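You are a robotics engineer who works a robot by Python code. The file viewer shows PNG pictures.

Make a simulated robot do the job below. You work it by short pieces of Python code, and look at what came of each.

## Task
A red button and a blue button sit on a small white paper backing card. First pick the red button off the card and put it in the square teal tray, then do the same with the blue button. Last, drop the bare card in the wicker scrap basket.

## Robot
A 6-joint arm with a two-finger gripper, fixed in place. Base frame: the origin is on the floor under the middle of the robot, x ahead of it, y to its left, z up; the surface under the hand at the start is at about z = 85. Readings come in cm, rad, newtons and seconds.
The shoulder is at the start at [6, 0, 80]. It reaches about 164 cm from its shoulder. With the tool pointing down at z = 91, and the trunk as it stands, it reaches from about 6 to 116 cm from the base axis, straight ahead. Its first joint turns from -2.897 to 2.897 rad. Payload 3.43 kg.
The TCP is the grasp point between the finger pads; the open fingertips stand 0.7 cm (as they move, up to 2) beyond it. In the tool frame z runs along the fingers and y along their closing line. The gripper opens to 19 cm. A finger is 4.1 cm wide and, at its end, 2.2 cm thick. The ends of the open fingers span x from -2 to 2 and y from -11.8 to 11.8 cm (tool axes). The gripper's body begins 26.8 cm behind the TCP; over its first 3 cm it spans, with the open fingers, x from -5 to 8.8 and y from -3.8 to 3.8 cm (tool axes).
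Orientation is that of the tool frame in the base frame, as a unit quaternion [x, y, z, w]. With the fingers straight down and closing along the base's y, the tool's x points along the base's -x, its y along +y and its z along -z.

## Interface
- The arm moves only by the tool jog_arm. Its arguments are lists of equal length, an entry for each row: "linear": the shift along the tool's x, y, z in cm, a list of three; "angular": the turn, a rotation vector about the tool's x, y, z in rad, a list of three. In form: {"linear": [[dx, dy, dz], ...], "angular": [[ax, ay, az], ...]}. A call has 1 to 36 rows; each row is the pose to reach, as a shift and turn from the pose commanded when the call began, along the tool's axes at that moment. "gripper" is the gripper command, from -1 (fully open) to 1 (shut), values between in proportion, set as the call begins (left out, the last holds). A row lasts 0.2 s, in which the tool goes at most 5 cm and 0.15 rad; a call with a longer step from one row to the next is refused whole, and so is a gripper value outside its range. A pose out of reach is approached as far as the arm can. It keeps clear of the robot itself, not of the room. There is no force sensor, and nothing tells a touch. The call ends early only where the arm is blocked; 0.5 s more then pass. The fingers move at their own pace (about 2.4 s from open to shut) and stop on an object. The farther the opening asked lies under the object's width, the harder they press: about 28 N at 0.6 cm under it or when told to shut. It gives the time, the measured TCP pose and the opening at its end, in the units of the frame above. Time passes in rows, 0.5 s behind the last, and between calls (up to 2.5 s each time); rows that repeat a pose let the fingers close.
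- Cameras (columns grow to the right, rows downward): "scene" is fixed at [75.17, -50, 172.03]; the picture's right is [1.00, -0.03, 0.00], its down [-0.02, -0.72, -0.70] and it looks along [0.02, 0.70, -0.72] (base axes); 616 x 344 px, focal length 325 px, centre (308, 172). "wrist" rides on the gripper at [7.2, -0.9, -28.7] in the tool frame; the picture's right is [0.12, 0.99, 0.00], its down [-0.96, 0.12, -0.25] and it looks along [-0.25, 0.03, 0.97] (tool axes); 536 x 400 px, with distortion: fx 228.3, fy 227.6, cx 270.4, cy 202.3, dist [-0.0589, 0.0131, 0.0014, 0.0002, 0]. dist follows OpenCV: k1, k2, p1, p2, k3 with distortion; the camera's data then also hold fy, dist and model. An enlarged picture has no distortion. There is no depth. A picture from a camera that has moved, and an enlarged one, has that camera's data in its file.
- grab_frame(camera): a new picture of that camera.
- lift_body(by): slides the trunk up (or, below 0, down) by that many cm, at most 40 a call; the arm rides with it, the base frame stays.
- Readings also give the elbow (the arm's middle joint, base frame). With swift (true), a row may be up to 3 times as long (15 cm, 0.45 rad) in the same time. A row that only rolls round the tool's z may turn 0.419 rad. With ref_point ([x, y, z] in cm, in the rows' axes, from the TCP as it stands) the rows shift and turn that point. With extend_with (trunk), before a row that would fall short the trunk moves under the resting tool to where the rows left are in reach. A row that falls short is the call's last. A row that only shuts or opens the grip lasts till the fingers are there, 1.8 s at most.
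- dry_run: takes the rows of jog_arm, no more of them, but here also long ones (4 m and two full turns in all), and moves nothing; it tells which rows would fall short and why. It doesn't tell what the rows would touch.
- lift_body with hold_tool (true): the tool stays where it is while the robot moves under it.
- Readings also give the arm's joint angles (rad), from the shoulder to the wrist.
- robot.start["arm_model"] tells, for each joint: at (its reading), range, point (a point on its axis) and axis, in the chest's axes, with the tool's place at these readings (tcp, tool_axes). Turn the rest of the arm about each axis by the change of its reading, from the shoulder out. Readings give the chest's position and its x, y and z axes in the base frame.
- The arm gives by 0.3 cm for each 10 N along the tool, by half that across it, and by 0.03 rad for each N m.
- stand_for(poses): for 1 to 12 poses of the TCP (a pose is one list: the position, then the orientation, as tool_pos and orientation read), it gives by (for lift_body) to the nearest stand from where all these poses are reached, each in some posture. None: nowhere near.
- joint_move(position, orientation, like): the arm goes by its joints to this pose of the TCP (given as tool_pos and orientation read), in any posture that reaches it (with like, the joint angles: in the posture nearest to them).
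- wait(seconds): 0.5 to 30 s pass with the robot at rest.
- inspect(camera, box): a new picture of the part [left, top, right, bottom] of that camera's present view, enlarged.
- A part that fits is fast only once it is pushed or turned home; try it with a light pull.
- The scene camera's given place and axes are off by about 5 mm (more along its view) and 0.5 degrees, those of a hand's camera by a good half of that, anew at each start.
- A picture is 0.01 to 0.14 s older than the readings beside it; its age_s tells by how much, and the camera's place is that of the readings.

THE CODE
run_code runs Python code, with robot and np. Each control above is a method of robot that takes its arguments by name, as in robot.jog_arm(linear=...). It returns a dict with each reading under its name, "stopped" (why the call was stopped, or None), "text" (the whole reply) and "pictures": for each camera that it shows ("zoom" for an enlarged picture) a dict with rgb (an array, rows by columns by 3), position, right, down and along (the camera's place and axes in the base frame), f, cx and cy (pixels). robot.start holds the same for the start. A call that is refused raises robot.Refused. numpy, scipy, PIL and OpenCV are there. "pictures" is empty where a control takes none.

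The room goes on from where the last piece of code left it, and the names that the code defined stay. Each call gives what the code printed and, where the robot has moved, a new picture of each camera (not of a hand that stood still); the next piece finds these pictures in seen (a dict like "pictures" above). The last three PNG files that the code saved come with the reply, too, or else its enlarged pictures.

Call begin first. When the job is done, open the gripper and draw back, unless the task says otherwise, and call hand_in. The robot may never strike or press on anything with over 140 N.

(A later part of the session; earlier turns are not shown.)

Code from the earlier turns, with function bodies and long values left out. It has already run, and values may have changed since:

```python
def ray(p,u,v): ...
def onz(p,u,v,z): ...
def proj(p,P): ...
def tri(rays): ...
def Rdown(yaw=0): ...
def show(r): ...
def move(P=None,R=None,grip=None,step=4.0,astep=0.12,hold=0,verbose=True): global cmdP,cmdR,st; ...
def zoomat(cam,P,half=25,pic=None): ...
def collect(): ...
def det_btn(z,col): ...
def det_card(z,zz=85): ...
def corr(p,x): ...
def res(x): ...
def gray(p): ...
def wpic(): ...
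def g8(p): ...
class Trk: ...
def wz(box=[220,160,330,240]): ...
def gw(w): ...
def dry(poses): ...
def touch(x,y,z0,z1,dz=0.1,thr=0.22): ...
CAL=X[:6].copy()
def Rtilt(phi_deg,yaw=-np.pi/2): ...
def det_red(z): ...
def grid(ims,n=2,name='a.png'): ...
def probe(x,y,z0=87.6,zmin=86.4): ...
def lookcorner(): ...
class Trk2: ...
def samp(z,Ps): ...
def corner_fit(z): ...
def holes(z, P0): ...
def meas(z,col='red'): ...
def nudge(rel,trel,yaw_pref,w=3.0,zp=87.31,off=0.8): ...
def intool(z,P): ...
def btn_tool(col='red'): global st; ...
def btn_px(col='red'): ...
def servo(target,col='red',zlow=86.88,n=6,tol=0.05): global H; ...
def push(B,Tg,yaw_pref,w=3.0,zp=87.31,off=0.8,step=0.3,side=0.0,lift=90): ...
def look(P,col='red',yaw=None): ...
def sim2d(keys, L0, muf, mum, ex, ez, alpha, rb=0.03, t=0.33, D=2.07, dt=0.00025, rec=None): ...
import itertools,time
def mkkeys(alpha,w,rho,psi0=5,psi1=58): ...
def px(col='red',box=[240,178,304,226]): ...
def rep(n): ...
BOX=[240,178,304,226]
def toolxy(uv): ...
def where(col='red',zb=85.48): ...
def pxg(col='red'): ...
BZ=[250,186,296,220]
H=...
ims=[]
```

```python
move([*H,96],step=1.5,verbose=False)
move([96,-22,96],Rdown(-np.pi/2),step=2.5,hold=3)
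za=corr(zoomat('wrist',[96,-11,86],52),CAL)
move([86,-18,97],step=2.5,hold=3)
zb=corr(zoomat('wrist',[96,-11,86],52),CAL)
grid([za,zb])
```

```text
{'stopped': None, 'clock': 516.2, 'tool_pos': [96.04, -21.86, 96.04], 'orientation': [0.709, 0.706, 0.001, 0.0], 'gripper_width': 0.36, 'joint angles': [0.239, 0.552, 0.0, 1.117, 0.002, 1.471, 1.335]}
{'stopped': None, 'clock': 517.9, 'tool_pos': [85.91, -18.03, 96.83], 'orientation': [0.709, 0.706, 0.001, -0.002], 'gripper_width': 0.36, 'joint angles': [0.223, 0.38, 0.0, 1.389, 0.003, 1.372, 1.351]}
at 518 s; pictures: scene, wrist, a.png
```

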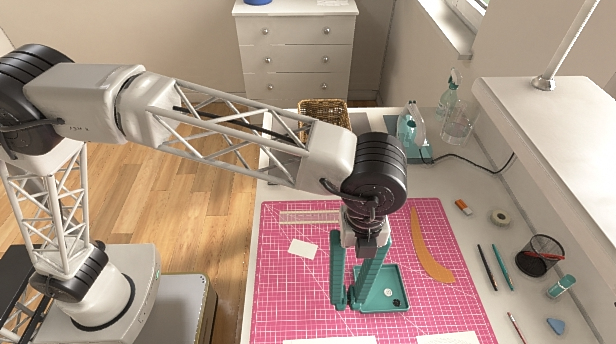

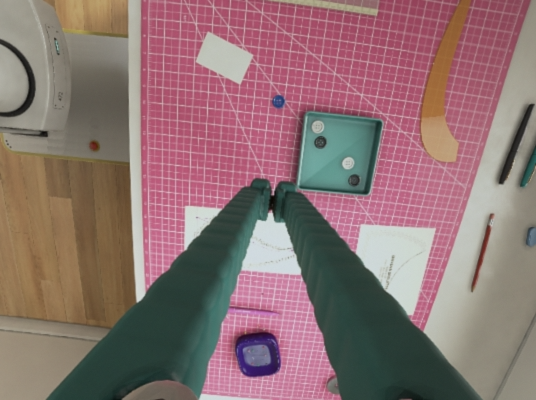

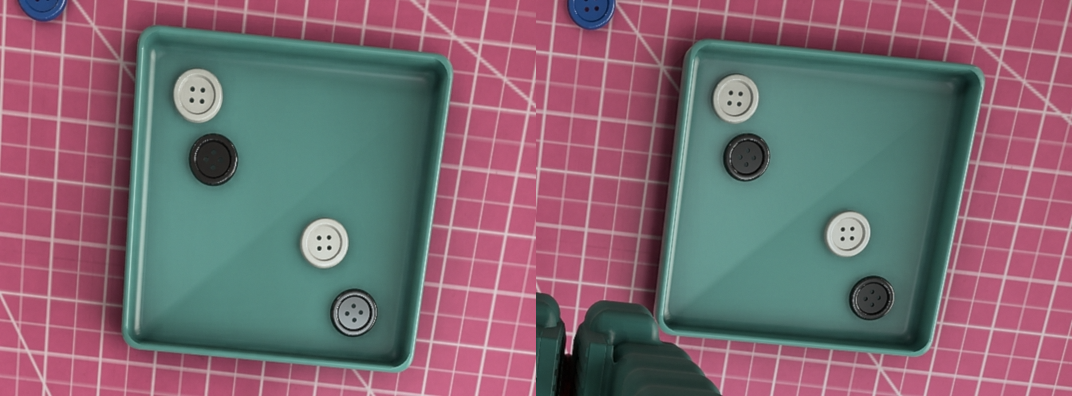

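```python
for n,a,b_ in [('w1',(198,95),(735,97)),('k1',(214,158),(747,157)),('w2',(324,243),(848,233)),('k2',(354,312),(872,298)),
  ('NW',(143,29),(691,44)),('NE',(448,60),(979,69)),('SE',(408,367),(927,352)),('SW',(126,343),(659,331))]:
    P,e=tri([ray(za,*a),ray(zb,b_[0]-536,b_[1])]);print(n,P.round(2),np.round(e,2))
```

```text
w1 [92.3  -6.76 84.93] [0.11 0.11]
k1 [93.28 -9.31 85.17] [0.07 0.07]
w2 [ 98.63 -12.24  85.2 ] [0.12 0.12]
k2 [100.42 -15.13  85.23] [0.08 0.08]
NW [89.81 -4.83 86.1 ] [0.03 0.03]
NE [102.68  -4.41  86.07] [0.1 0.1]
SE [103.02 -17.22  86.62] [0.09 0.09]
SW [ 90.24 -17.72  86.4 ] [0.04 0.04]
at 518 s; pictures: none, as the robot has not moved
```

```python
move([97.0,-8.5,94],step=2.5,hold=1,verbose=False)
move([97.0,-8.5,89.2],step=1,hold=1,verbose=False)
move([97.0,-8.5,88.0],step=0.3,hold=2)
grid([wz([205,150,345,255]),zoomat('scene',[97,-9,87],26)])
```

```text
{'stopped': None, 'clock': 522.7, 'tool_pos': [97.07, -8.43, 88.01], 'orientation': [0.709, 0.706, 0.001, 0.0], 'gripper_width': 0.36, 'joint angles': [0.094, 0.543, 0.0, 1.29, 0.003, 1.309, 1.48]}
at 523 s; pictures: scene, wrist, a.png
```

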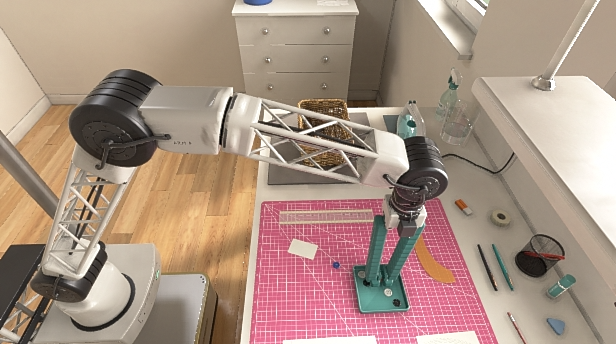

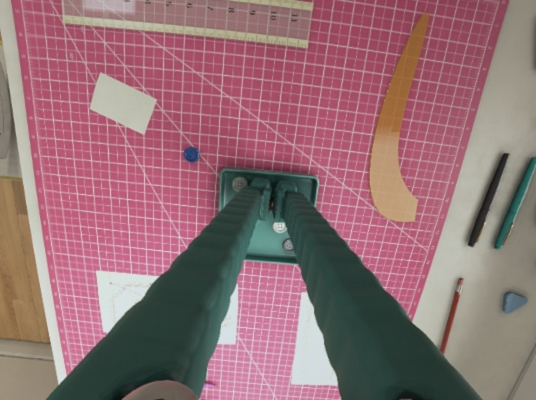

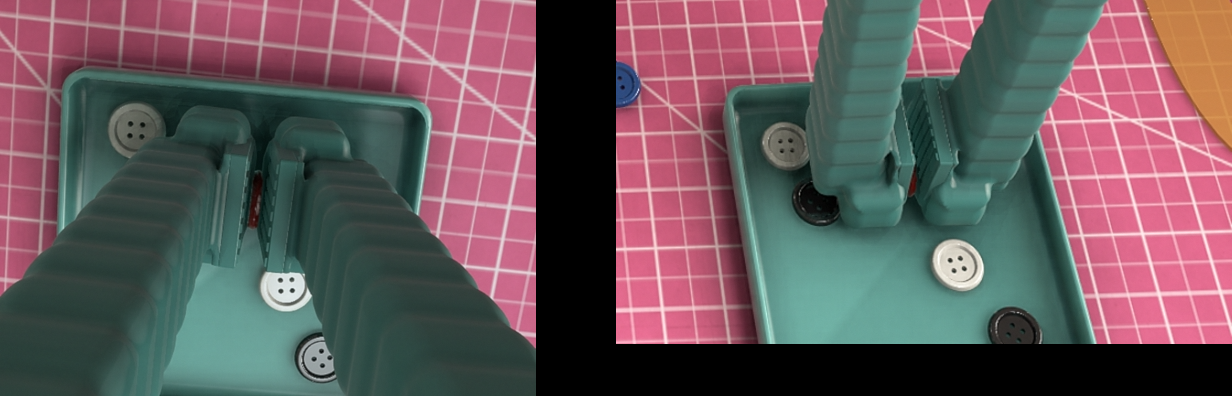

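```python
move([97.0,-8.5,87.8],step=0.2,hold=1)
move(grip=gw(1.3),hold=3)
ims=[wz([205,150,345,255])]
move([97.3,-8.5,88.6],step=0.3,verbose=False)
move([98.2,-8.5,88.8],step=0.25,verbose=False)
move([98.2,-8.5,92],step=0.8,verbose=False)
move([96,-19,94],step=2.5,hold=2,verbose=False)
ims.append(corr(zoomat('wrist',[96,-11,86],56),CAL))
grid(ims)
```

```text
{'stopped': None, 'clock': 523.6, 'tool_pos': [97.02, -8.49, 87.76], 'orientation': [0.709, 0.706, 0.001, 0.0], 'gripper_width': 0.36, 'joint angles': [0.094, 0.543, 0.0, 1.293, 0.003, 1.306, 1.48]}
{'stopped': None, 'clock': 525.2, 'tool_pos': [97.03, -8.49, 87.73], 'orientation': [0.709, 0.706, 0.001, 0.0], 'gripper_width': 1.28, 'joint angles': [0.094, 0.543, 0.0, 1.293, 0.003, 1.306, 1.48]}
at 530 s; pictures: scene, wrist, a.png
```

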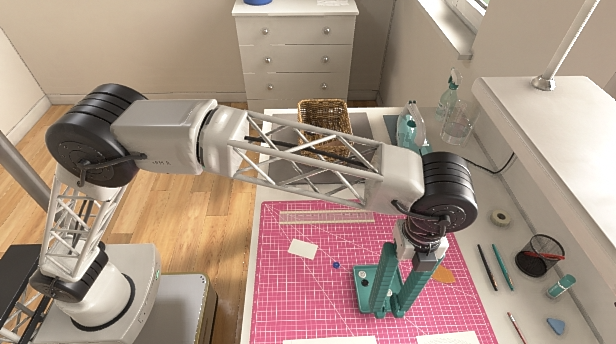

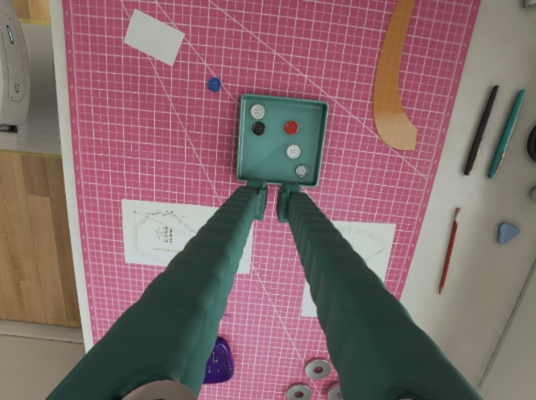

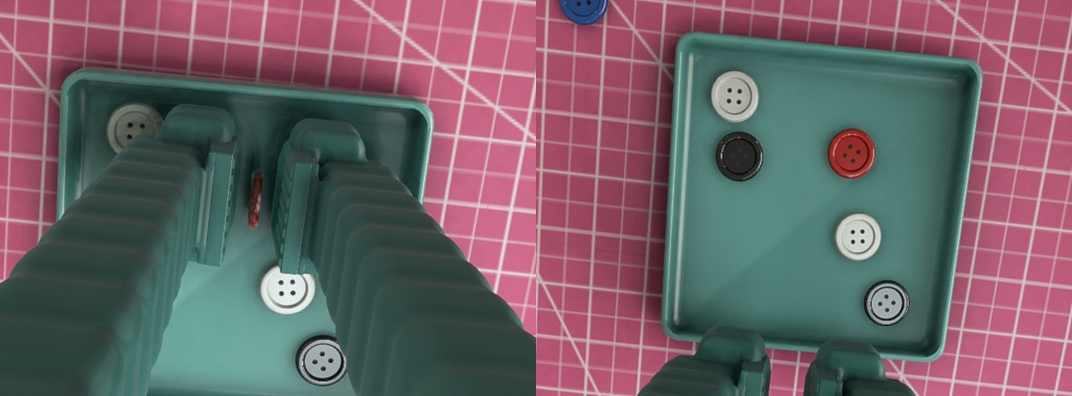

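```python
move([85.5,-3.5,94],Rdown(0),grip=gw(2.6),step=2.5,verbose=False)
move([85.5,-3.5,88.4],step=1,hold=2)
bb,z=where('blue');print(bb, toolxy(proj(corr(robot.inspect(camera='wrist',box=BOX)['pictures']['zoom'],CAL),bb)))
H=np.array([bb[0],bb[1]+0.36])
move([*H,88.2],grip=gw(1.6),hold=2,verbose=False)
move([*H,87.75],step=0.2,hold=1)
grid([z,wz(BOX)])
```

```text
{'stopped': None, 'clock': 535.4, 'tool_pos': [85.42, -3.53, 88.41], 'orientation': [-0.002, 1.0, 0.001, 0.0], 'gripper_width': 2.62, 'joint angles': [0.045, 0.372, 0.0, 1.573, 0.002, 1.197, -0.047]}
[85.42422821 -3.71022684 85.48      ] [ 0.45948041 -0.25071059]
{'stopped': None, 'clock': 537.2, 'tool_pos': [85.46, -3.34, 87.7], 'orientation': [-0.002, 1.0, 0.001, 0.0], 'gripper_width': 1.59, 'joint angles': [0.042, 0.374, 0.0, 1.585, 0.002, 1.185, -0.044]}
at 537 s; pictures: scene, wrist, a.png
```

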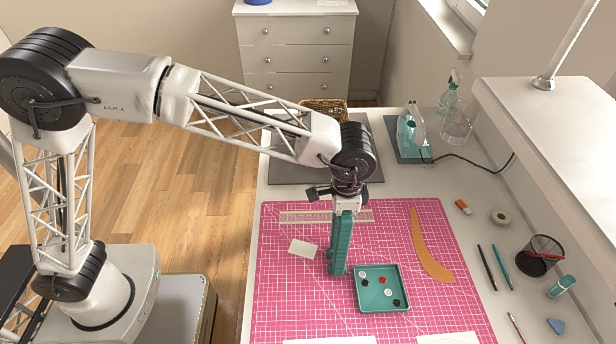

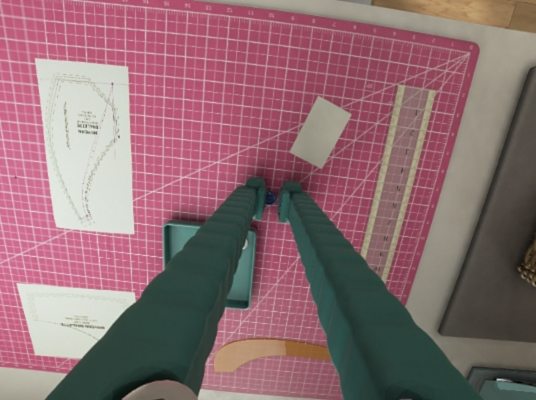

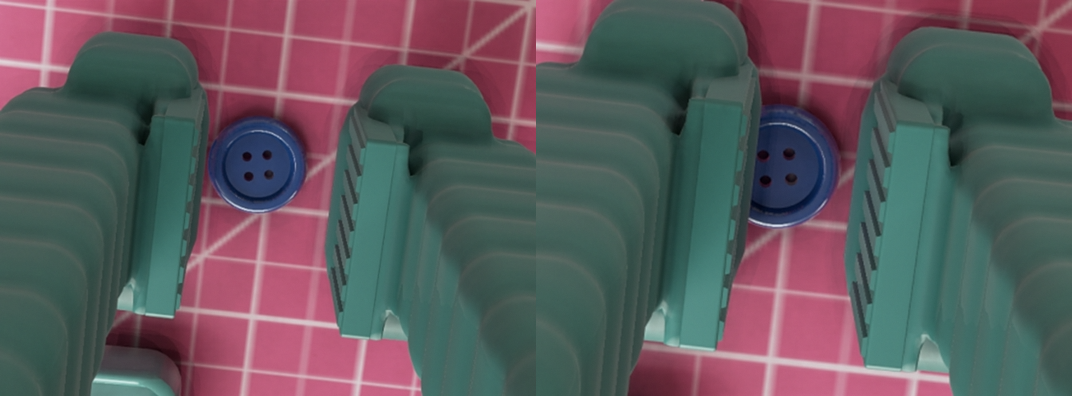

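```python
H=H+np.array([-0.12,-0.15])
move([*H,87.8],hold=1,verbose=False)
ims=[wz(BOX)]
move([*H,87.25],step=0.15);ims.append(wz(BOX))
for i in range(4):
    H=H+np.array([0,-0.15])
    move([*H,87.25]);ims.append(wz(BOX))
grid(ims,3)
```

```text
{'stopped': None, 'clock': 538.7, 'tool_pos': [85.2, -3.51, 87.52], 'orientation': [-0.002, 1.0, 0.0, 0.0], 'gripper_width': 1.59, 'joint angles': [0.044, 0.374, 0.0, 1.59, 0.0, 1.178, -0.045]}
{'stopped': None, 'clock': 539.3, 'tool_pos': [85.24, -3.67, 87.31], 'orientation': [0.0, 1.0, -0.002, 0.0], 'gripper_width': 1.59, 'joint angles': [0.045, 0.374, 0.0, 1.592, -0.002, 1.176, -0.045]}
{'stopped': None, 'clock': 539.8, 'tool_pos': [85.28, -3.8, 87.32], 'orientation': [0.0, 1.0, -0.001, -0.001], 'gripper_width': 1.59, 'joint angles': [0.047, 0.374, 0.0, 1.592, 0.0, 1.176, -0.049]}
{'stopped': None, 'clock': 540.3, 'tool_pos': [85.16, -3.87, 87.24], 'orientation': [0.0, 1.0, 0.002, -0.001], 'gripper_width': 1.59, 'joint angles': [0.049, 0.374, 0.0, 1.592, 0.002, 1.178, -0.051]}
{'stopped': None, 'clock': 540.8, 'tool_pos': [85.3, -3.93, 87.36], 'orientation': [0.0, 1.0, 0.002, -0.001], 'gripper_width': 1.59, 'joint angles': [0.051, 0.375, 0.0, 1.59, 0.002, 1.178, -0.052]}
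at 541 s; pictures: scene, wrist, a.png
```

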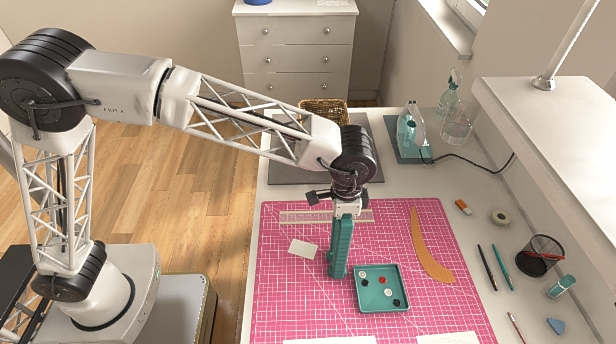

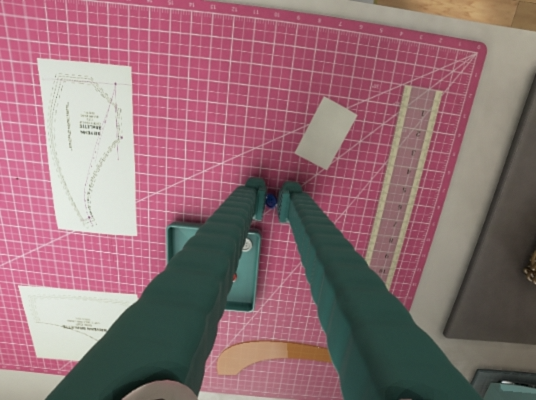

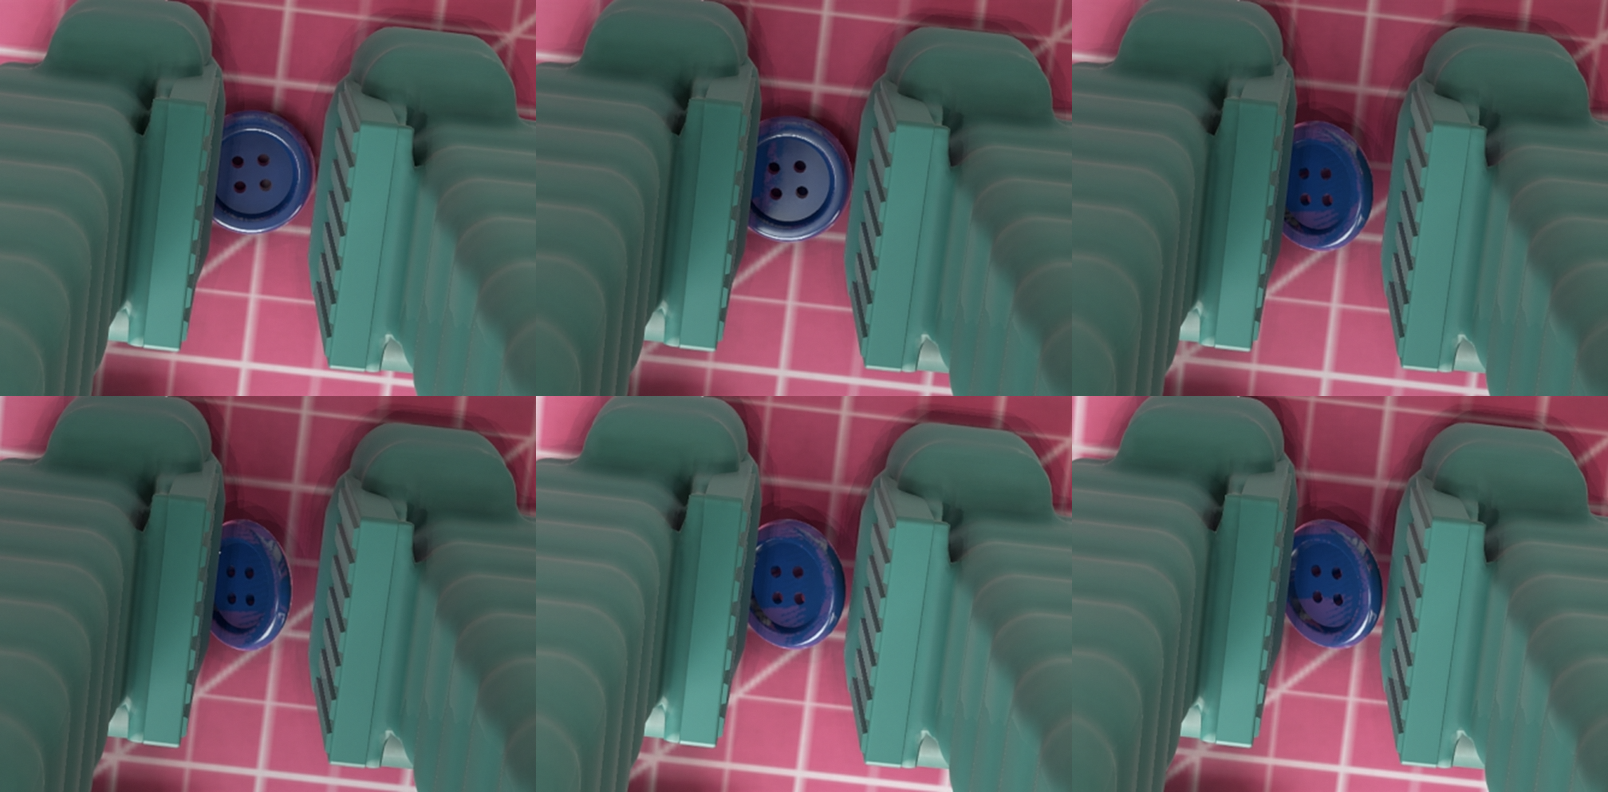

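```python
ims=[]
for i in range(5):
    H=H+np.array([0,-0.15])
    move([*H,87.25]);ims.append(wz(BZ))
grid(ims,3)
```

```text
{'stopped': None, 'clock': 541.6, 'tool_pos': [85.26, -4.25, 87.32], 'orientation': [0.0, 1.0, 0.002, -0.001], 'gripper_width': 1.59, 'joint angles': [0.054, 0.375, 0.0, 1.59, 0.002, 1.178, -0.056]}
{'stopped': None, 'clock': 542.3, 'tool_pos': [85.29, -4.4, 87.25], 'orientation': [0.0, 1.0, 0.001, -0.001], 'gripper_width': 1.59, 'joint angles': [0.056, 0.375, 0.0, 1.59, 0.0, 1.178, -0.058]}
{'stopped': None, 'clock': 542.8, 'tool_pos': [85.27, -4.6, 87.3], 'orientation': [0.0, 1.0, 0.002, -0.001], 'gripper_width': 1.59, 'joint angles': [0.058, 0.375, 0.0, 1.59, 0.002, 1.178, -0.059]}
{'stopped': None, 'clock': 543.3, 'tool_pos': [85.27, -4.63, 87.34], 'orientation': [0.0, 1.0, 0.002, -0.001], 'gripper_width': 1.59, 'joint angles': [0.059, 0.375, 0.0, 1.59, 0.002, 1.178, -0.059]}
{'stopped': None, 'clock': 543.8, 'tool_pos': [85.22, -4.92, 87.23], 'orientation': [0.0, 1.0, 0.002, -0.001], 'gripper_width': 1.59, 'joint angles': [0.061, 0.375, 0.0, 1.59, 0.002, 1.178, -0.063]}
at 544 s; pictures: scene, wrist, a.png
```

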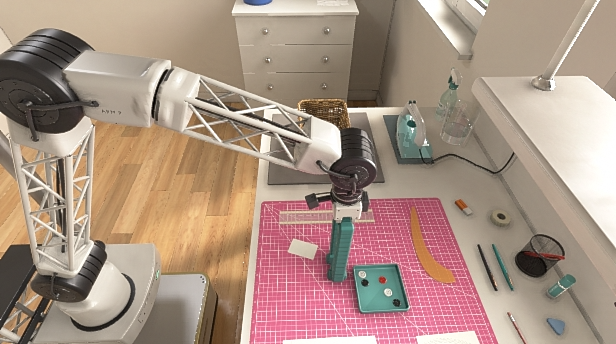

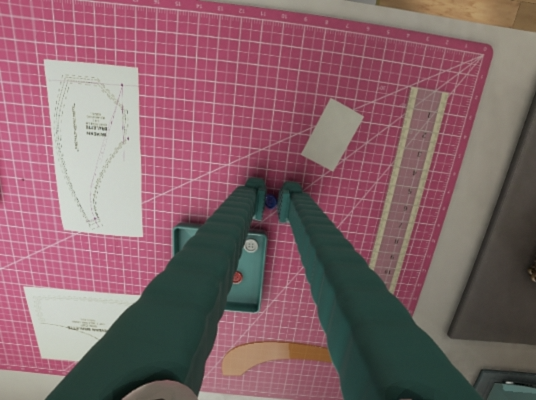

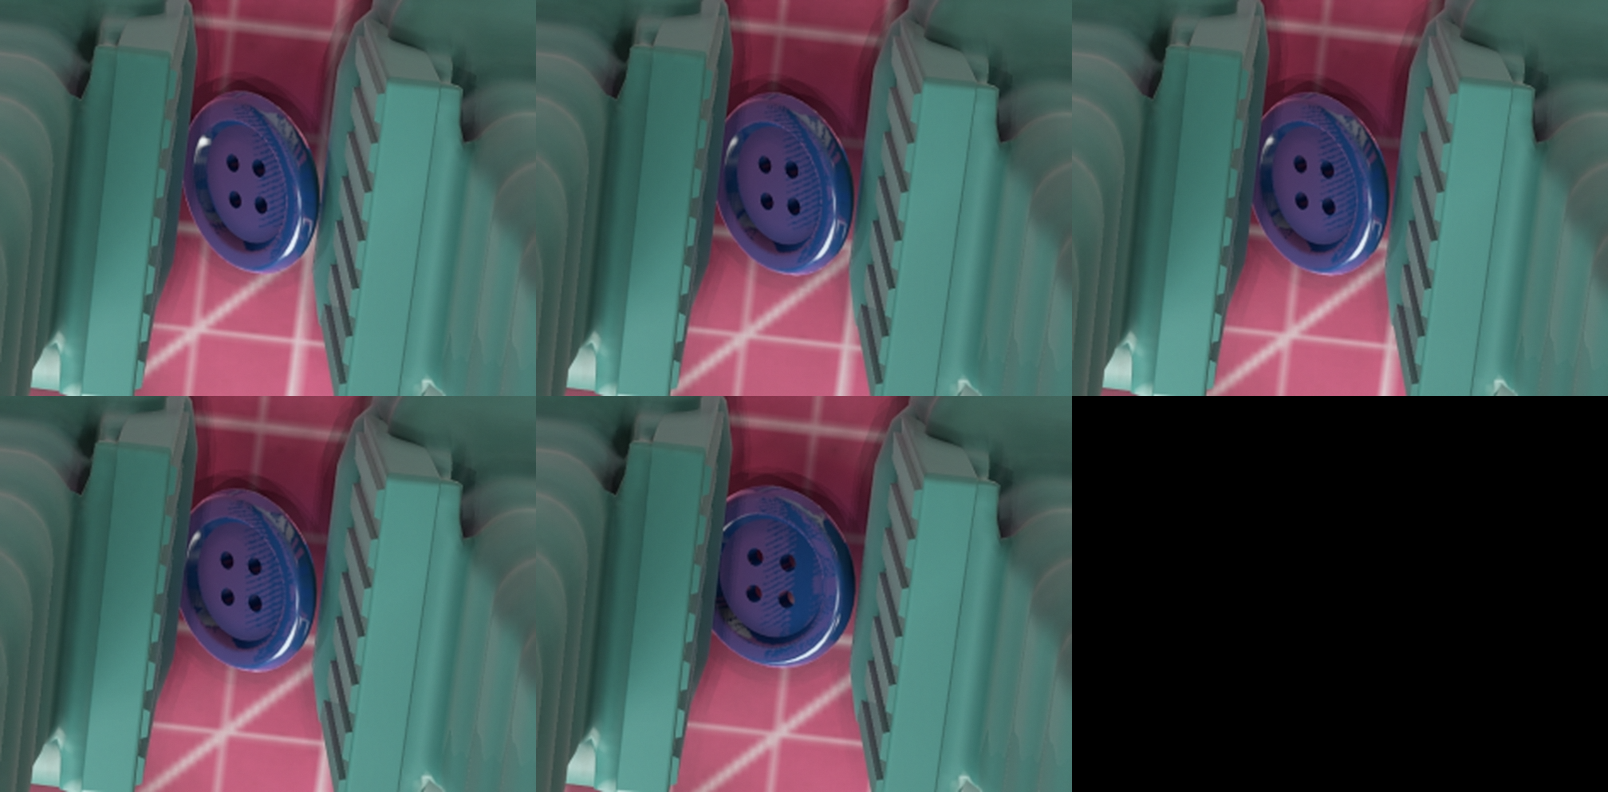

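```python
G=np.array(list(itertools.product([0.7,1.0],[0.25,0.4,0.55],[-0.06,0.06],[0,1,2,3,4])))
N=len(G);S_=G[:,3].astype(int)
x0=-10+0.36
# after press and drag: (hand shift, opening) for three more steps per strategy
stg=np.array([[[0,1.2],[0,0.8],[0,0.1]],
              [[-0.2,1.2],[-0.4,0.8],[-0.6,0.1]],
              [[0,1.2],[-0.6,1.2],[-0.6,0.1]],
              [[-0.35,1.2],[-0.7,0.8],[-0.8,0.1]],
              [[0,1.25],[-0.4,1.25],[-0.4,0.85]]])[S_]
for rb in (0.04,0.13):
    ks=[(0,x0,1.55,1.6),(0.2,x0,1.06,1.6),(0.3,x0-0.9,1.06,1.6)]
    for j in range(3): ks.append((0.25,x0-0.9+stg[:,j,0],1.08,stg[:,j,1]))
    ks+=[(0.2,x0-0.9+stg[:,2,0]-0.3*(S_==4),1.1,0.1),(0.25,x0-0.9+stg[:,2,0]-0.3*(S_==4),2.5,0.1)]
    o,fm=sim2d(ks,np.full(N,-10+1.035),G[:,0],G[:,1],np.zeros(N),G[:,2],np.zeros(N),rb=rb)
    print('rb',rb)
    for s in range(5):
        for i in np.where(S_==s)[0]: print(G[i],(-o[:,2,i]).round(0).astype(int),o[-1,1,i].round(2),round(fm[i]))
```

```text
rb 0.04
[ 0.7   0.25 -0.06  0.  ] [ 1 26 29 34 41 42 75] 1.17 23
[0.7  0.25 0.06 0.  ] [1 0 0 0 0 0 0] 0.16 4
[ 0.7   0.4  -0.06  0.  ] [ 1 26 29 34 42 42 75] 1.17 23
[0.7  0.4  0.06 0.  ] [1 0 0 0 0 0 0] 0.16 4
[ 0.7   0.55 -0.06  0.  ] [ 1 26 30 34 42 43 75] 1.18 23
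[0.7  0.55 0.06 0.  ] [1 0 0 0 0 0 0] 0.16 4
[ 1.    0.25 -0.06  0.  ] [ 1 26 29 33 40 41 71] 1.21 26
[1.   0.25 0.06 0.  ] [1 0 0 0 0 0 0] 0.16 5
[ 1.    0.4  -0.06  0.  ] [ 1 26 29 34 41 41 71] 1.21 26
[1.   0.4  0.06 0.  ] [1 0 0 0 0 0 0] 0.16 5
[ 1.    0.55 -0.06  0.  ] [ 1 26 28 33 40 41 70] 1.2 26
[1.   0.55 0.06 0.  ] [1 0 0 0 0 0 0] 0.16 5
[ 0.7   0.25 -0.06  1.  ] [ 1 26 29 34 42 43 75] 1.17 24
[0.7  0.25 0.06 1.  ] [1 0 0 0 0 0 0] 0.16 6
[ 0.7   0.4  -0.06  1.  ] [ 1 26 29 34 44 45 75] 1.17 24
[0.7  0.4  0.06 1.  ] [ 1  0  0  0 -1 -1  0] 0.16 6
[ 0.7   0.55 -0.06  1.  ] [ 1 26 30 35 46 47 75] 1.18 24
[0.7  0.55 0.06 1.  ] [ 1  0  0  0 -1 -1  0] 0.16 6
[ 1.    0.25 -0.06  1.  ] [ 1 26 29 33 41 42 71] 1.21 26
[1.   0.25 0.06 1.  ] [1 0 0 0 0 0 0] 0.16 6
[ 1.    0.4  -0.06  1.  ] [ 1 26 29 34 43 44 71] 1.21 26
[1.   0.4  0.06 1.  ] [1 0 0 0 0 0 0] 0.16 6
[ 1.    0.55 -0.06  1.  ] [ 1 26 29 34 44 45 70] 1.2 26
[1.   0.55 0.06 1.  ] [1 0 0 0 0 0 0] 0.16 6
[ 0.7   0.25 -0.06  2.  ] [ 1 26 29 30 41 42 75] 1.17 23
[0.7  0.25 0.06 2.  ] [1 0 0 0 0 0 0] 0.16 5
[ 0.7   0.4  -0.06  2.  ] [ 1 26 29 30 41 42 75] 1.17 23
[0.7  0.4  0.06 2.  ] [1 0 0 0 0 0 0] 0.16 5
[ 0.7   0.55 -0.06  2.  ] [ 1 26 30 30 42 43 75] 1.18 23
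[0.7  0.55 0.06 2.  ] [1 0 0 0 0 0 0] 0.16 5
[ 1.    0.25 -0.06  2.  ] [ 1 26 29 29 40 41 71] 1.21 26
[1.   0.25 0.06 2.  ] [1 0 0 0 0 0 0] 0.16 5
[ 1.    0.4  -0.06  2.  ] [ 1 26 29 30 41 42 71] 1.21 26
[1.   0.4  0.06 2.  ] [1 0 0 0 0 0 0] 0.16 5
[ 1.    0.55 -0.06  2.  ] [ 1 26 28 29 41 42 70] 1.2 26
[1.   0.55 0.06 2.  ] [1 0 0 0 0 0 0] 0.16 6
[ 0.7   0.25 -0.06  3.  ] [ 1 26 29 34 42 43 75] 1.17 24
[0.7  0.25 0.06 3.  ] [1 0 0 0 0 0 0] 0.16 5
[ 0.7   0.4  -0.06  3.  ] [ 1 26 29 34 43 44 75] 1.17 24
[0.7  0.4  0.06 3.  ] [1 0 0 0 0 0 0] 0.16 6
[ 0.7   0.55 -0.06  3.  ] [ 1 26 30 35 45 46 75] 1.18 24
[0.7  0.55 0.06 3.  ] [ 1  0  0  0 -1 -1  0] 0.16 6
[ 1.    0.25 -0.06  3.  ] [ 1 26 29 33 41 42 71] 1.21 26
[1.   0.25 0.06 3.  ] [1 0 0 0 0 0 0] 0.16 6
[ 1.    0.4  -0.06  3.  ] [ 1 26 29 34 42 43 71] 1.21 26
[1.   0.4  0.06 3.  ] [1 0 0 0 0 0 0] 0.16 6
[ 1.    0.55 -0.06  3.  ] [ 1 26 29 34 43 44 70] 1.2 26
[1.   0.55 0.06 3.  ] [1 0 0 0 0 0 0] 0.16 6
[ 0.7   0.25 -0.06  4.  ] [ 1 26 29 29 33 42 75] 1.17 23
[0.7  0.25 0.06 4.  ] [1 0 0 0 0 0 0] 0.16 5
[ 0.7   0.4  -0.06  4.  ] [ 1 26 29 29 33 44 75] 1.17 23
[0.7  0.4  0.06 4.  ] [ 1  0  0  0  0 -1  0] 0.16 6
[ 0.7   0.55 -0.06  4.  ] [ 1 26 29 30 34 46 75] 1.18 23
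[0.7  0.55 0.06 4.  ] [ 1  0  0  0  0 -1  0] 0.16 6
[ 1.    0.25 -0.06  4.  ] [ 1 26 28 29 33 41 71] 1.21 25
[1.   0.25 0.06 4.  ] [1 0 0 0 0 0 0] 0.16 6
[ 1.    0.4  -0.06  4.  ] [ 1 26 28 29 33 43 71] 1.21 25
[1.   0.4  0.06 4.  ] [1 0 0 0 0 0 0] 0.16 6
[ 1.    0.55 -0.06  4.  ] [ 1 26 28 29 33 44 70] 1.2 25
[1.   0.55 0.06 4.  ] [1 0 0 0 0 0 0] 0.16 6
rb 0.13
[ 0.7   0.25 -0.06  0.  ] [3 0 0 0 0 0 0] 0.16 7
[0.7  0.25 0.06 0.  ] [1 0 0 0 0 0 0] 0.16 4
[ 0.7   0.4  -0.06  0.  ] [3 0 0 0 0 0 0] 0.16 7
[0.7  0.4  0.06 0.  ] [1 0 0 0 0 0 0] 0.16 4
[ 0.7   0.55 -0.06  0.  ] [3 0 0 0 0 0 0] 0.16 7
[0.7  0.55 0.06 0.  ] [1 0 0 0 0 0 0] 0.16 4
[ 1.    0.25 -0.06  0.  ] [3 0 0 0 0 0 0] 0.16 10
[1.   0.25 0.06 0.  ] [1 0 0 0 0 0 0] 0.16 5
[ 1.    0.4  -0.06  0.  ] [3 0 0 0 0 0 0] 0.16 10
[1.   0.4  0.06 0.  ] [1 0 0 0 0 0 0] 0.16 5
[ 1.    0.55 -0.06  0.  ] [3 0 0 0 0 0 0] 0.16 10
[1.   0.55 0.06 0.  ] [1 0 0 0 0 0 0] 0.16 5
[ 0.7   0.25 -0.06  1.  ] [3 0 0 0 0 0 0] 0.16 8
[0.7  0.25 0.06 1.  ] [1 0 0 0 0 0 0] 0.16 5
[ 0.7   0.4  -0.06  1.  ] [ 3  0  0  0 -1 -1  0] 0.16 9
[0.7  0.4  0.06 1.  ] [1 0 0 0 0 0 0] 0.16 6
[ 0.7   0.55 -0.06  1.  ] [ 3  0  0  0 -1 -1  0] 0.16 9
[0.7  0.55 0.06 1.  ] [ 1  0  0  0 -1 -1  0] 0.16 6
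[ 1.    0.25 -0.06  1.  ] [3 0 0 0 0 0 0] 0.16 10
[1.   0.25 0.06 1.  ] [1 0 0 0 0 0 0] 0.16 6
[ 1.    0.4  -0.06  1.  ] [3 0 0 0 0 0 0] 0.16 11
[1.   0.4  0.06 1.  ] [1 0 0 0 0 0 0] 0.16 6
[ 1.    0.55 -0.06  1.  ] [3 0 0 0 0 0 0] 0.16 11
[1.   0.55 0.06 1.  ] [1 0 0 0 0 0 0] 0.16 6
[ 0.7   0.25 -0.06  2.  ] [3 0 0 0 0 0 0] 0.16 7
[0.7  0.25 0.06 2.  ] [1 0 0 0 0 0 0] 0.16 4
[ 0.7   0.4  -0.06  2.  ] [3 0 0 0 0 0 0] 0.16 7
[0.7  0.4  0.06 2.  ] [1 0 0 0 0 0 0] 0.16 5
[ 0.7   0.55 -0.06  2.  ] [3 0 0 0 0 0 0] 0.16 7
[0.7  0.55 0.06 2.  ] [1 0 0 0 0 0 0] 0.16 5
[ 1.    0.25 -0.06  2.  ] [3 0 0 0 0 0 0] 0.16 10
[1.   0.25 0.06 2.  ] [1 0 0 0 0 0 0] 0.16 5
[ 1.    0.4  -0.06  2.  ] [3 0 0 0 0 0 0] 0.16 10
[1.   0.4  0.06 2.  ] [1 0 0 0 0 0 0] 0.16 5
[ 1.    0.55 -0.06  2.  ] [3 0 0 0 0 0 0] 0.16 11
[1.   0.55 0.06 2.  ] [1 0 0 0 0 0 0] 0.16 5
[ 0.7   0.25 -0.06  3.  ] [3 0 0 0 0 0 0] 0.16 8
[0.7  0.25 0.06 3.  ] [1 0 0 0 0 0 0] 0.16 5
[ 0.7   0.4  -0.06  3.  ] [ 3  0  0  0 -1 -1  0] 0.16 8
[0.7  0.4  0.06 3.  ] [1 0 0 0 0 0 0] 0.16 6
[ 0.7   0.55 -0.06  3.  ] [ 3  0  0  0 -1 -1  0] 0.16 9
[0.7  0.55 0.06 3.  ] [1 0 0 0 0 0 0] 0.16 6
[ 1.    0.25 -0.06  3.  ] [3 0 0 0 0 0 0] 0.16 10
[1.   0.25 0.06 3.  ] [1 0 0 0 0 0 0] 0.16 6
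[ 1.    0.4  -0.06  3.  ] [3 0 0 0 0 0 0] 0.16 11
[1.   0.4  0.06 3.  ] [1 0 0 0 0 0 0] 0.16 6
[ 1.    0.55 -0.06  3.  ] [3 0 0 0 0 0 0] 0.16 11
[1.   0.55 0.06 3.  ] [1 0 0 0 0 0 0] 0.16 6
[ 0.7   0.25 -0.06  4.  ] [3 0 0 0 0 0 0] 0.16 8
[0.7  0.25 0.06 4.  ] [1 0 0 0 0 0 0] 0.16 5
[ 0.7   0.4  -0.06  4.  ] [ 3  0  0  0  0 -1  0] 0.16 8
[0.7  0.4  0.06 4.  ] [1 0 0 0 0 0 0] 0.16 5
[ 0.7   0.55 -0.06  4.  ] [ 3  0  0  0  0 -1  0] 0.16 9
[0.7  0.55 0.06 4.  ] [ 1  0  0  0  0 -1  0] 0.16 6
[ 1.    0.25 -0.06  4.  ] [3 0 0 0 0 0 0] 0.16 10
[1.   0.25 0.06 4.  ] [1 0 0 0 0 0 0] 0.16 5
[ 1.    0.4  -0.06  4.  ] [3 0 0 0 0 0 0] 0.16 11
[1.   0.4  0.06 4.  ] [1 0 0 0 0 0 0] 0.16 6
[ 1.    0.55 -0.06  4.  ] [3 0 0 0 0 0 0] 0.16 11
[1.   0.55 0.06 4.  ] [1 0 0 0 0 0 0] 0.16 6
at 544 s; pictures: none, as the robot has not moved
```

```python
ims=[wz(BZ)]
for w in [1.2,0.8]:
    H=H+np.array([0,-0.2])
    move([*H,87.25],grip=gw(w),hold=2);ims.append(wz(BZ))
grid(ims,3)
```

```text
{'stopped': None, 'clock': 545.5, 'tool_pos': [85.3, -5.07, 87.4], 'orientation': [0.0, 1.0, 0.0, 0.002], 'gripper_width': 1.59, 'joint angles': [0.065, 0.372, 0.0, 1.592, 0.002, 1.175, -0.065]}
{'stopped': None, 'clock': 546.4, 'tool_pos': [85.33, -5.09, 87.61], 'orientation': [0.0, 1.0, -0.003, -0.001], 'gripper_width': 0.68, 'joint angles': [0.063, 0.375, 0.0, 1.585, -0.005, 1.185, -0.059]}
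at 546 s; pictures: scene, wrist, a.png
```

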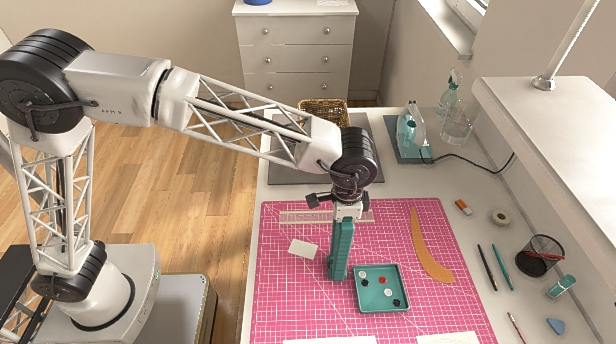

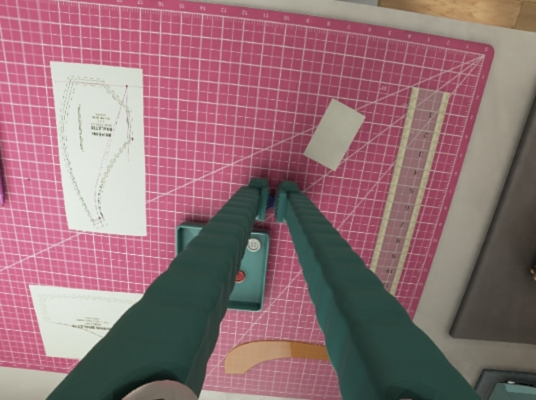

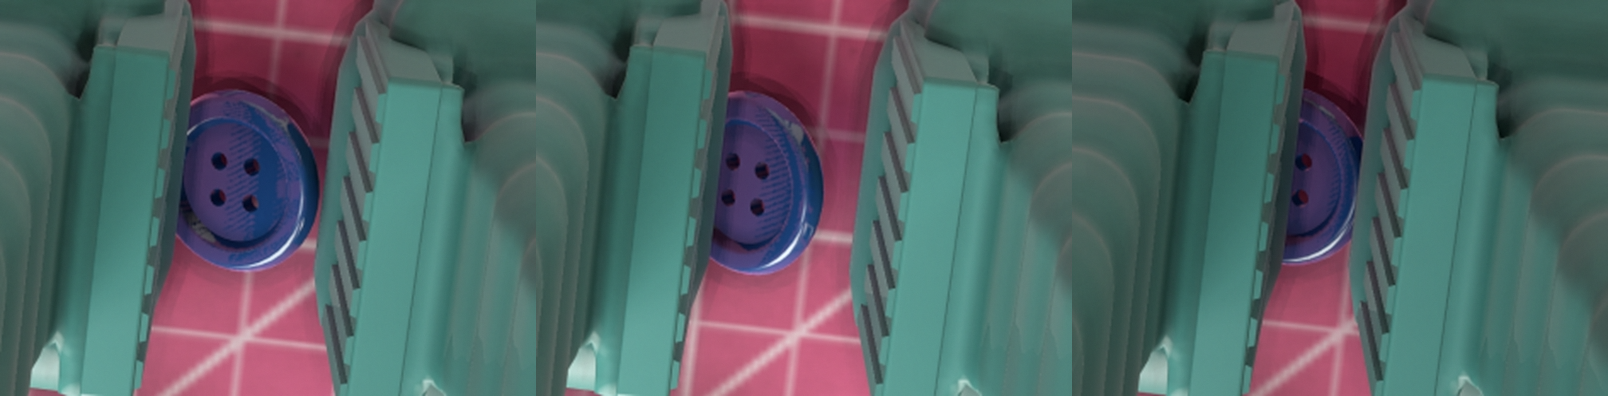

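```python
move(grip=gw(1.55),hold=3)
grid([wz(BZ),wz(BOX)])
```

```text
{'stopped': None, 'clock': 548.0, 'tool_pos': [85.32, -5.24, 87.46], 'orientation': [0.001, 1.0, -0.003, 0.0], 'gripper_width': 1.51, 'joint angles': [0.063, 0.375, 0.0, 1.588, -0.005, 1.18, -0.059]}
at 548 s; pictures: scene, wrist, a.png
```

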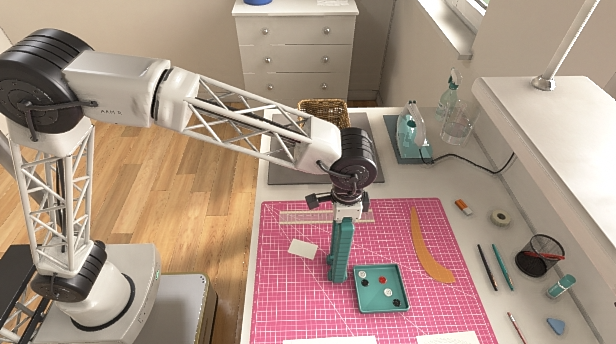

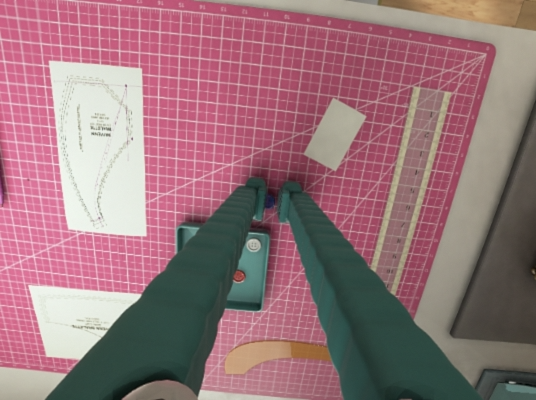

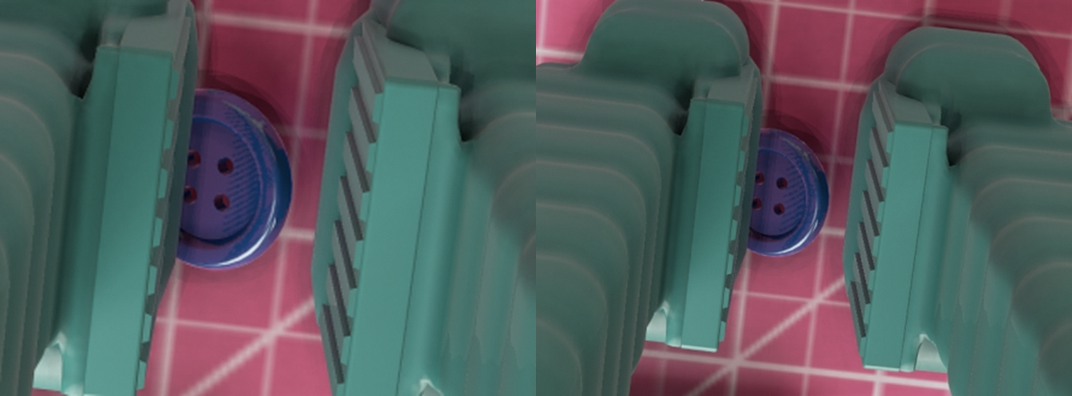

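```python
move([*H,88.4],step=0.15,hold=1,verbose=False)
move([H[0],H[1]-0.5,88.4],grip=gw(3.0),hold=2,verbose=False)
bb,z=where('blue');print(bb)
H=np.array([bb[0],bb[1]+0.25])
move([*H,88.2],grip=gw(1.5),hold=2,verbose=False)
move([*H,87.75],step=0.2,hold=1)
zz=wz(BOX)
grid([z,zz])
```

```text
[85.63325985 -5.44362601 85.48      ]
{'stopped': None, 'clock': 552.4, 'tool_pos': [85.59, -5.15, 87.69], 'orientation': [0.0, 1.0, -0.001, -0.001], 'gripper_width': 1.52, 'joint angles': [0.063, 0.377, 0.0, 1.578, -0.002, 1.189, -0.061]}
at 552 s; pictures: scene, wrist, a.png
```

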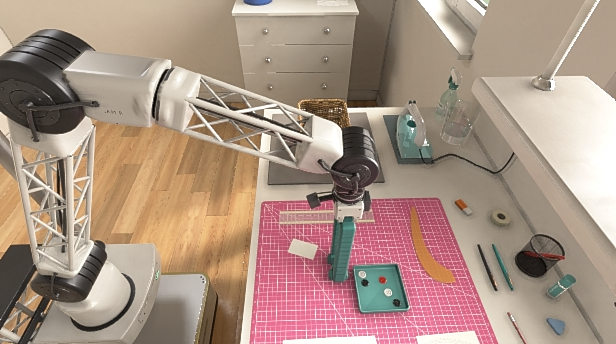

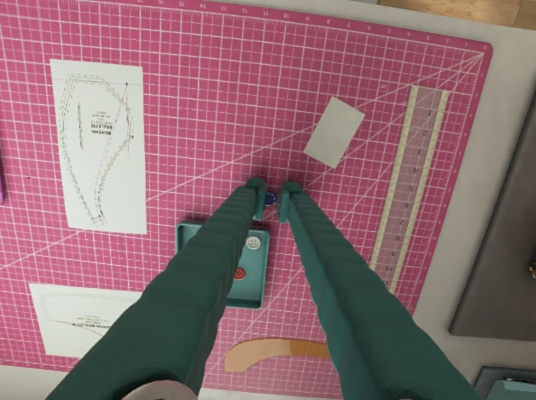

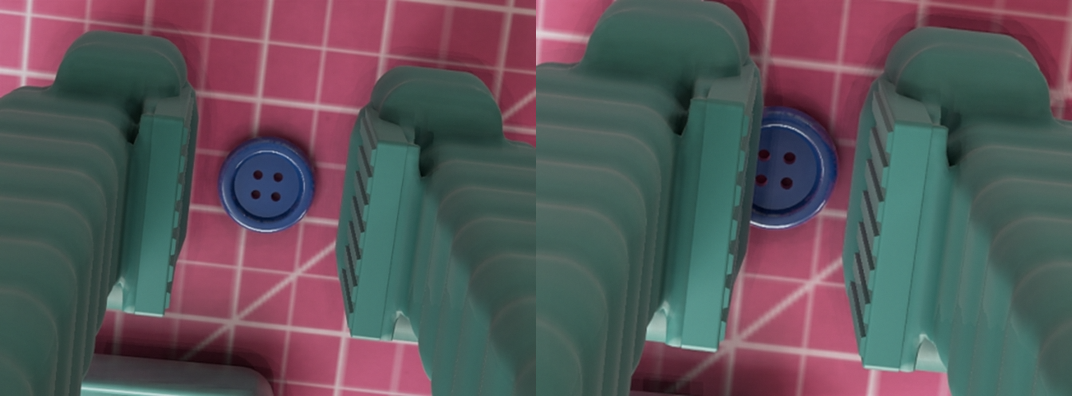

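```python
H=H+np.array([-0.1,-0.2])
move([*H,87.8],hold=1,verbose=False)
ims=[wz(BOX)]
move([*H,87.25],step=0.15);ims.append(wz(BOX))
for i in range(4):
    H=H+np.array([0,-0.15])
    move([*H,87.25]);ims.append(wz(BOX))
grid(ims,3)
```

```text
{'stopped': None, 'clock': 553.9, 'tool_pos': [85.54, -5.47, 87.46], 'orientation': [0.0, 1.0, -0.002, -0.001], 'gripper_width': 1.52, 'joint angles': [0.066, 0.377, 0.0, 1.583, -0.003, 1.182, -0.063]}
{'stopped': None, 'clock': 554.4, 'tool_pos': [85.43, -5.4, 87.37], 'orientation': [0.001, 1.0, -0.002, 0.0], 'gripper_width': 1.55, 'joint angles': [0.066, 0.377, 0.0, 1.585, -0.003, 1.18, -0.065]}
{'stopped': None, 'clock': 554.8, 'tool_pos': [85.56, -5.68, 87.36], 'orientation': [0.0, 1.0, -0.002, -0.001], 'gripper_width': 1.55, 'joint angles': [0.068, 0.379, 0.0, 1.585, -0.003, 1.18, -0.068]}
{'stopped': None, 'clock': 555.4, 'tool_pos': [85.58, -5.65, 87.32], 'orientation': [0.0, 1.0, 0.0, -0.001], 'gripper_width': 1.51, 'joint angles': [0.072, 0.38, 0.0, 1.581, -0.002, 1.182, -0.072]}
{'stopped': None, 'clock': 556.1, 'tool_pos': [85.55, -5.76, 87.27], 'orientation': [0.0, 1.0, -0.001, -0.001], 'gripper_width': 1.55, 'joint angles': [0.073, 0.379, 0.0, 1.583, -0.002, 1.18, -0.073]}
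at 556 s; pictures: scene, wrist, a.png
```

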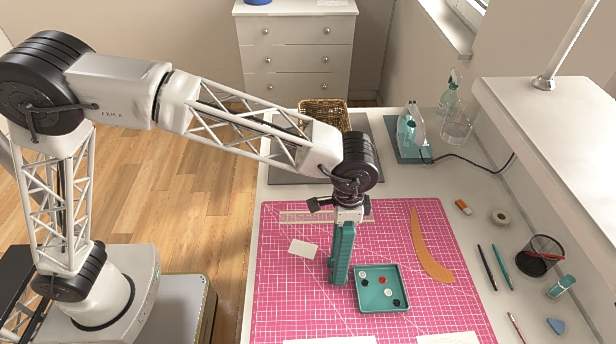

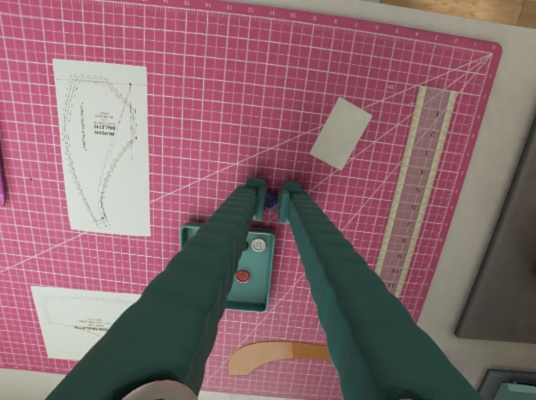

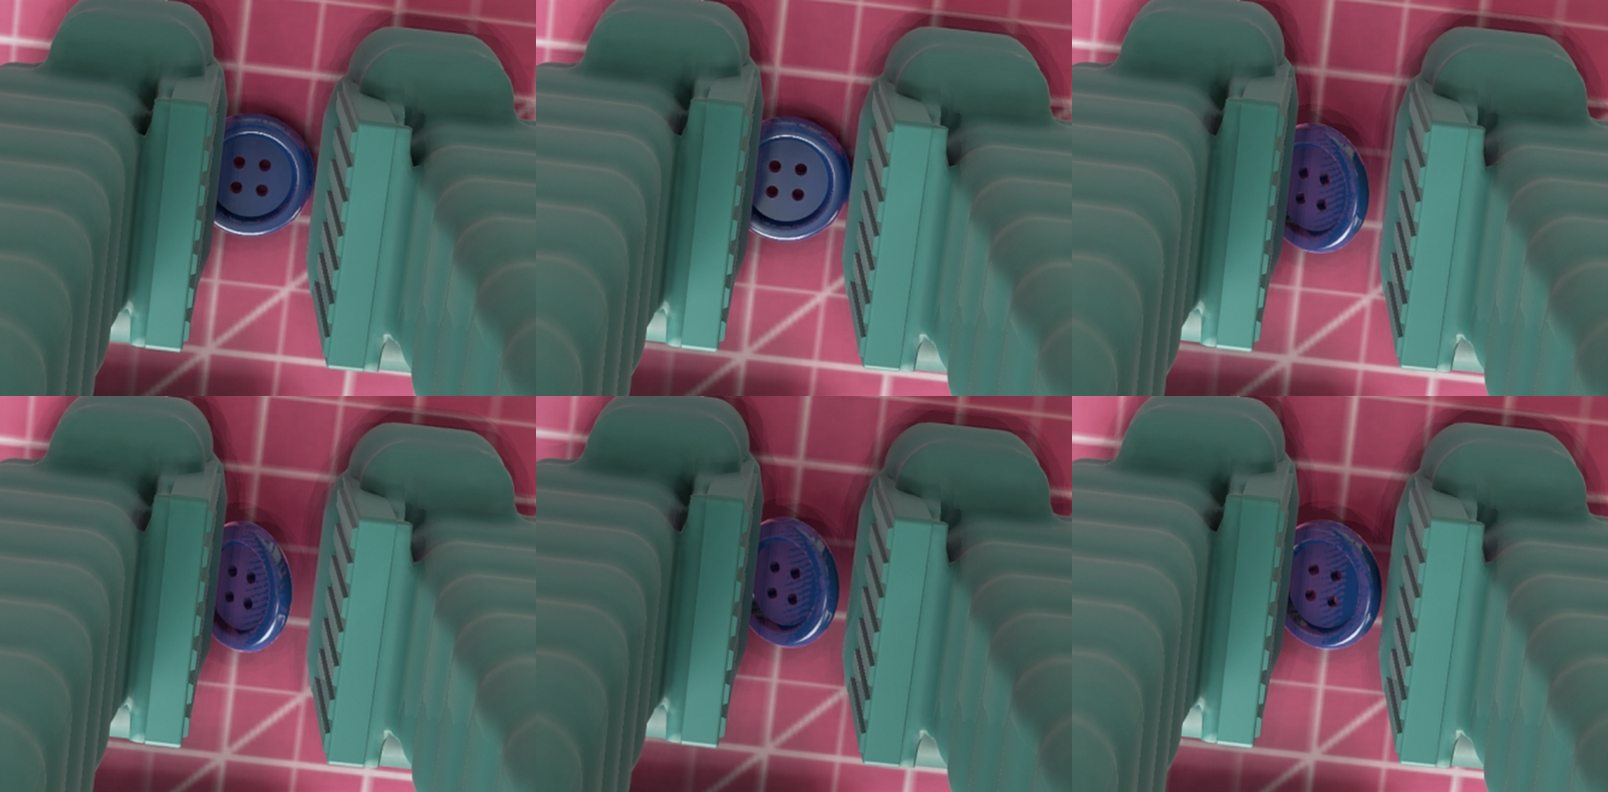

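```python
ims=[]
zc_=87.27
for dy,dz in [(-0.13,0.12),(-0.13,0.13),(-0.13,0.12),(-0.14,0.1)]:
    H=H+np.array([0,dy]);zc_+=dz
    move([*H,zc_]);ims.append(wz(BZ))
grid(ims,2)
```

```text
{'stopped': None, 'clock': 556.7, 'tool_pos': [85.54, -6.14, 87.35], 'orientation': [0.0, 1.0, -0.001, -0.001], 'gripper_width': 1.55, 'joint angles': [0.075, 0.379, 0.0, 1.581, -0.002, 1.183, -0.073]}
{'stopped': None, 'clock': 557.4, 'tool_pos': [85.38, -6.19, 87.51], 'orientation': [0.0, 1.0, -0.001, -0.001], 'gripper_width': 1.55, 'joint angles': [0.077, 0.377, 0.0, 1.581, -0.002, 1.183, -0.077]}
{'stopped': None, 'clock': 557.8, 'tool_pos': [85.44, -6.27, 87.74], 'orientation': [0.0, 1.0, -0.001, -0.001], 'gripper_width': 1.55, 'joint angles': [0.079, 0.377, 0.0, 1.578, -0.002, 1.189, -0.077]}
{'stopped': None, 'clock': 558.2, 'tool_pos': [85.47, -6.47, 87.69], 'orientation': [0.0, 1.0, -0.001, -0.001], 'gripper_width': 1.55, 'joint angles': [0.08, 0.377, 0.0, 1.578, -0.002, 1.189, -0.079]}
at 558 s; pictures: scene, wrist, a.png
```

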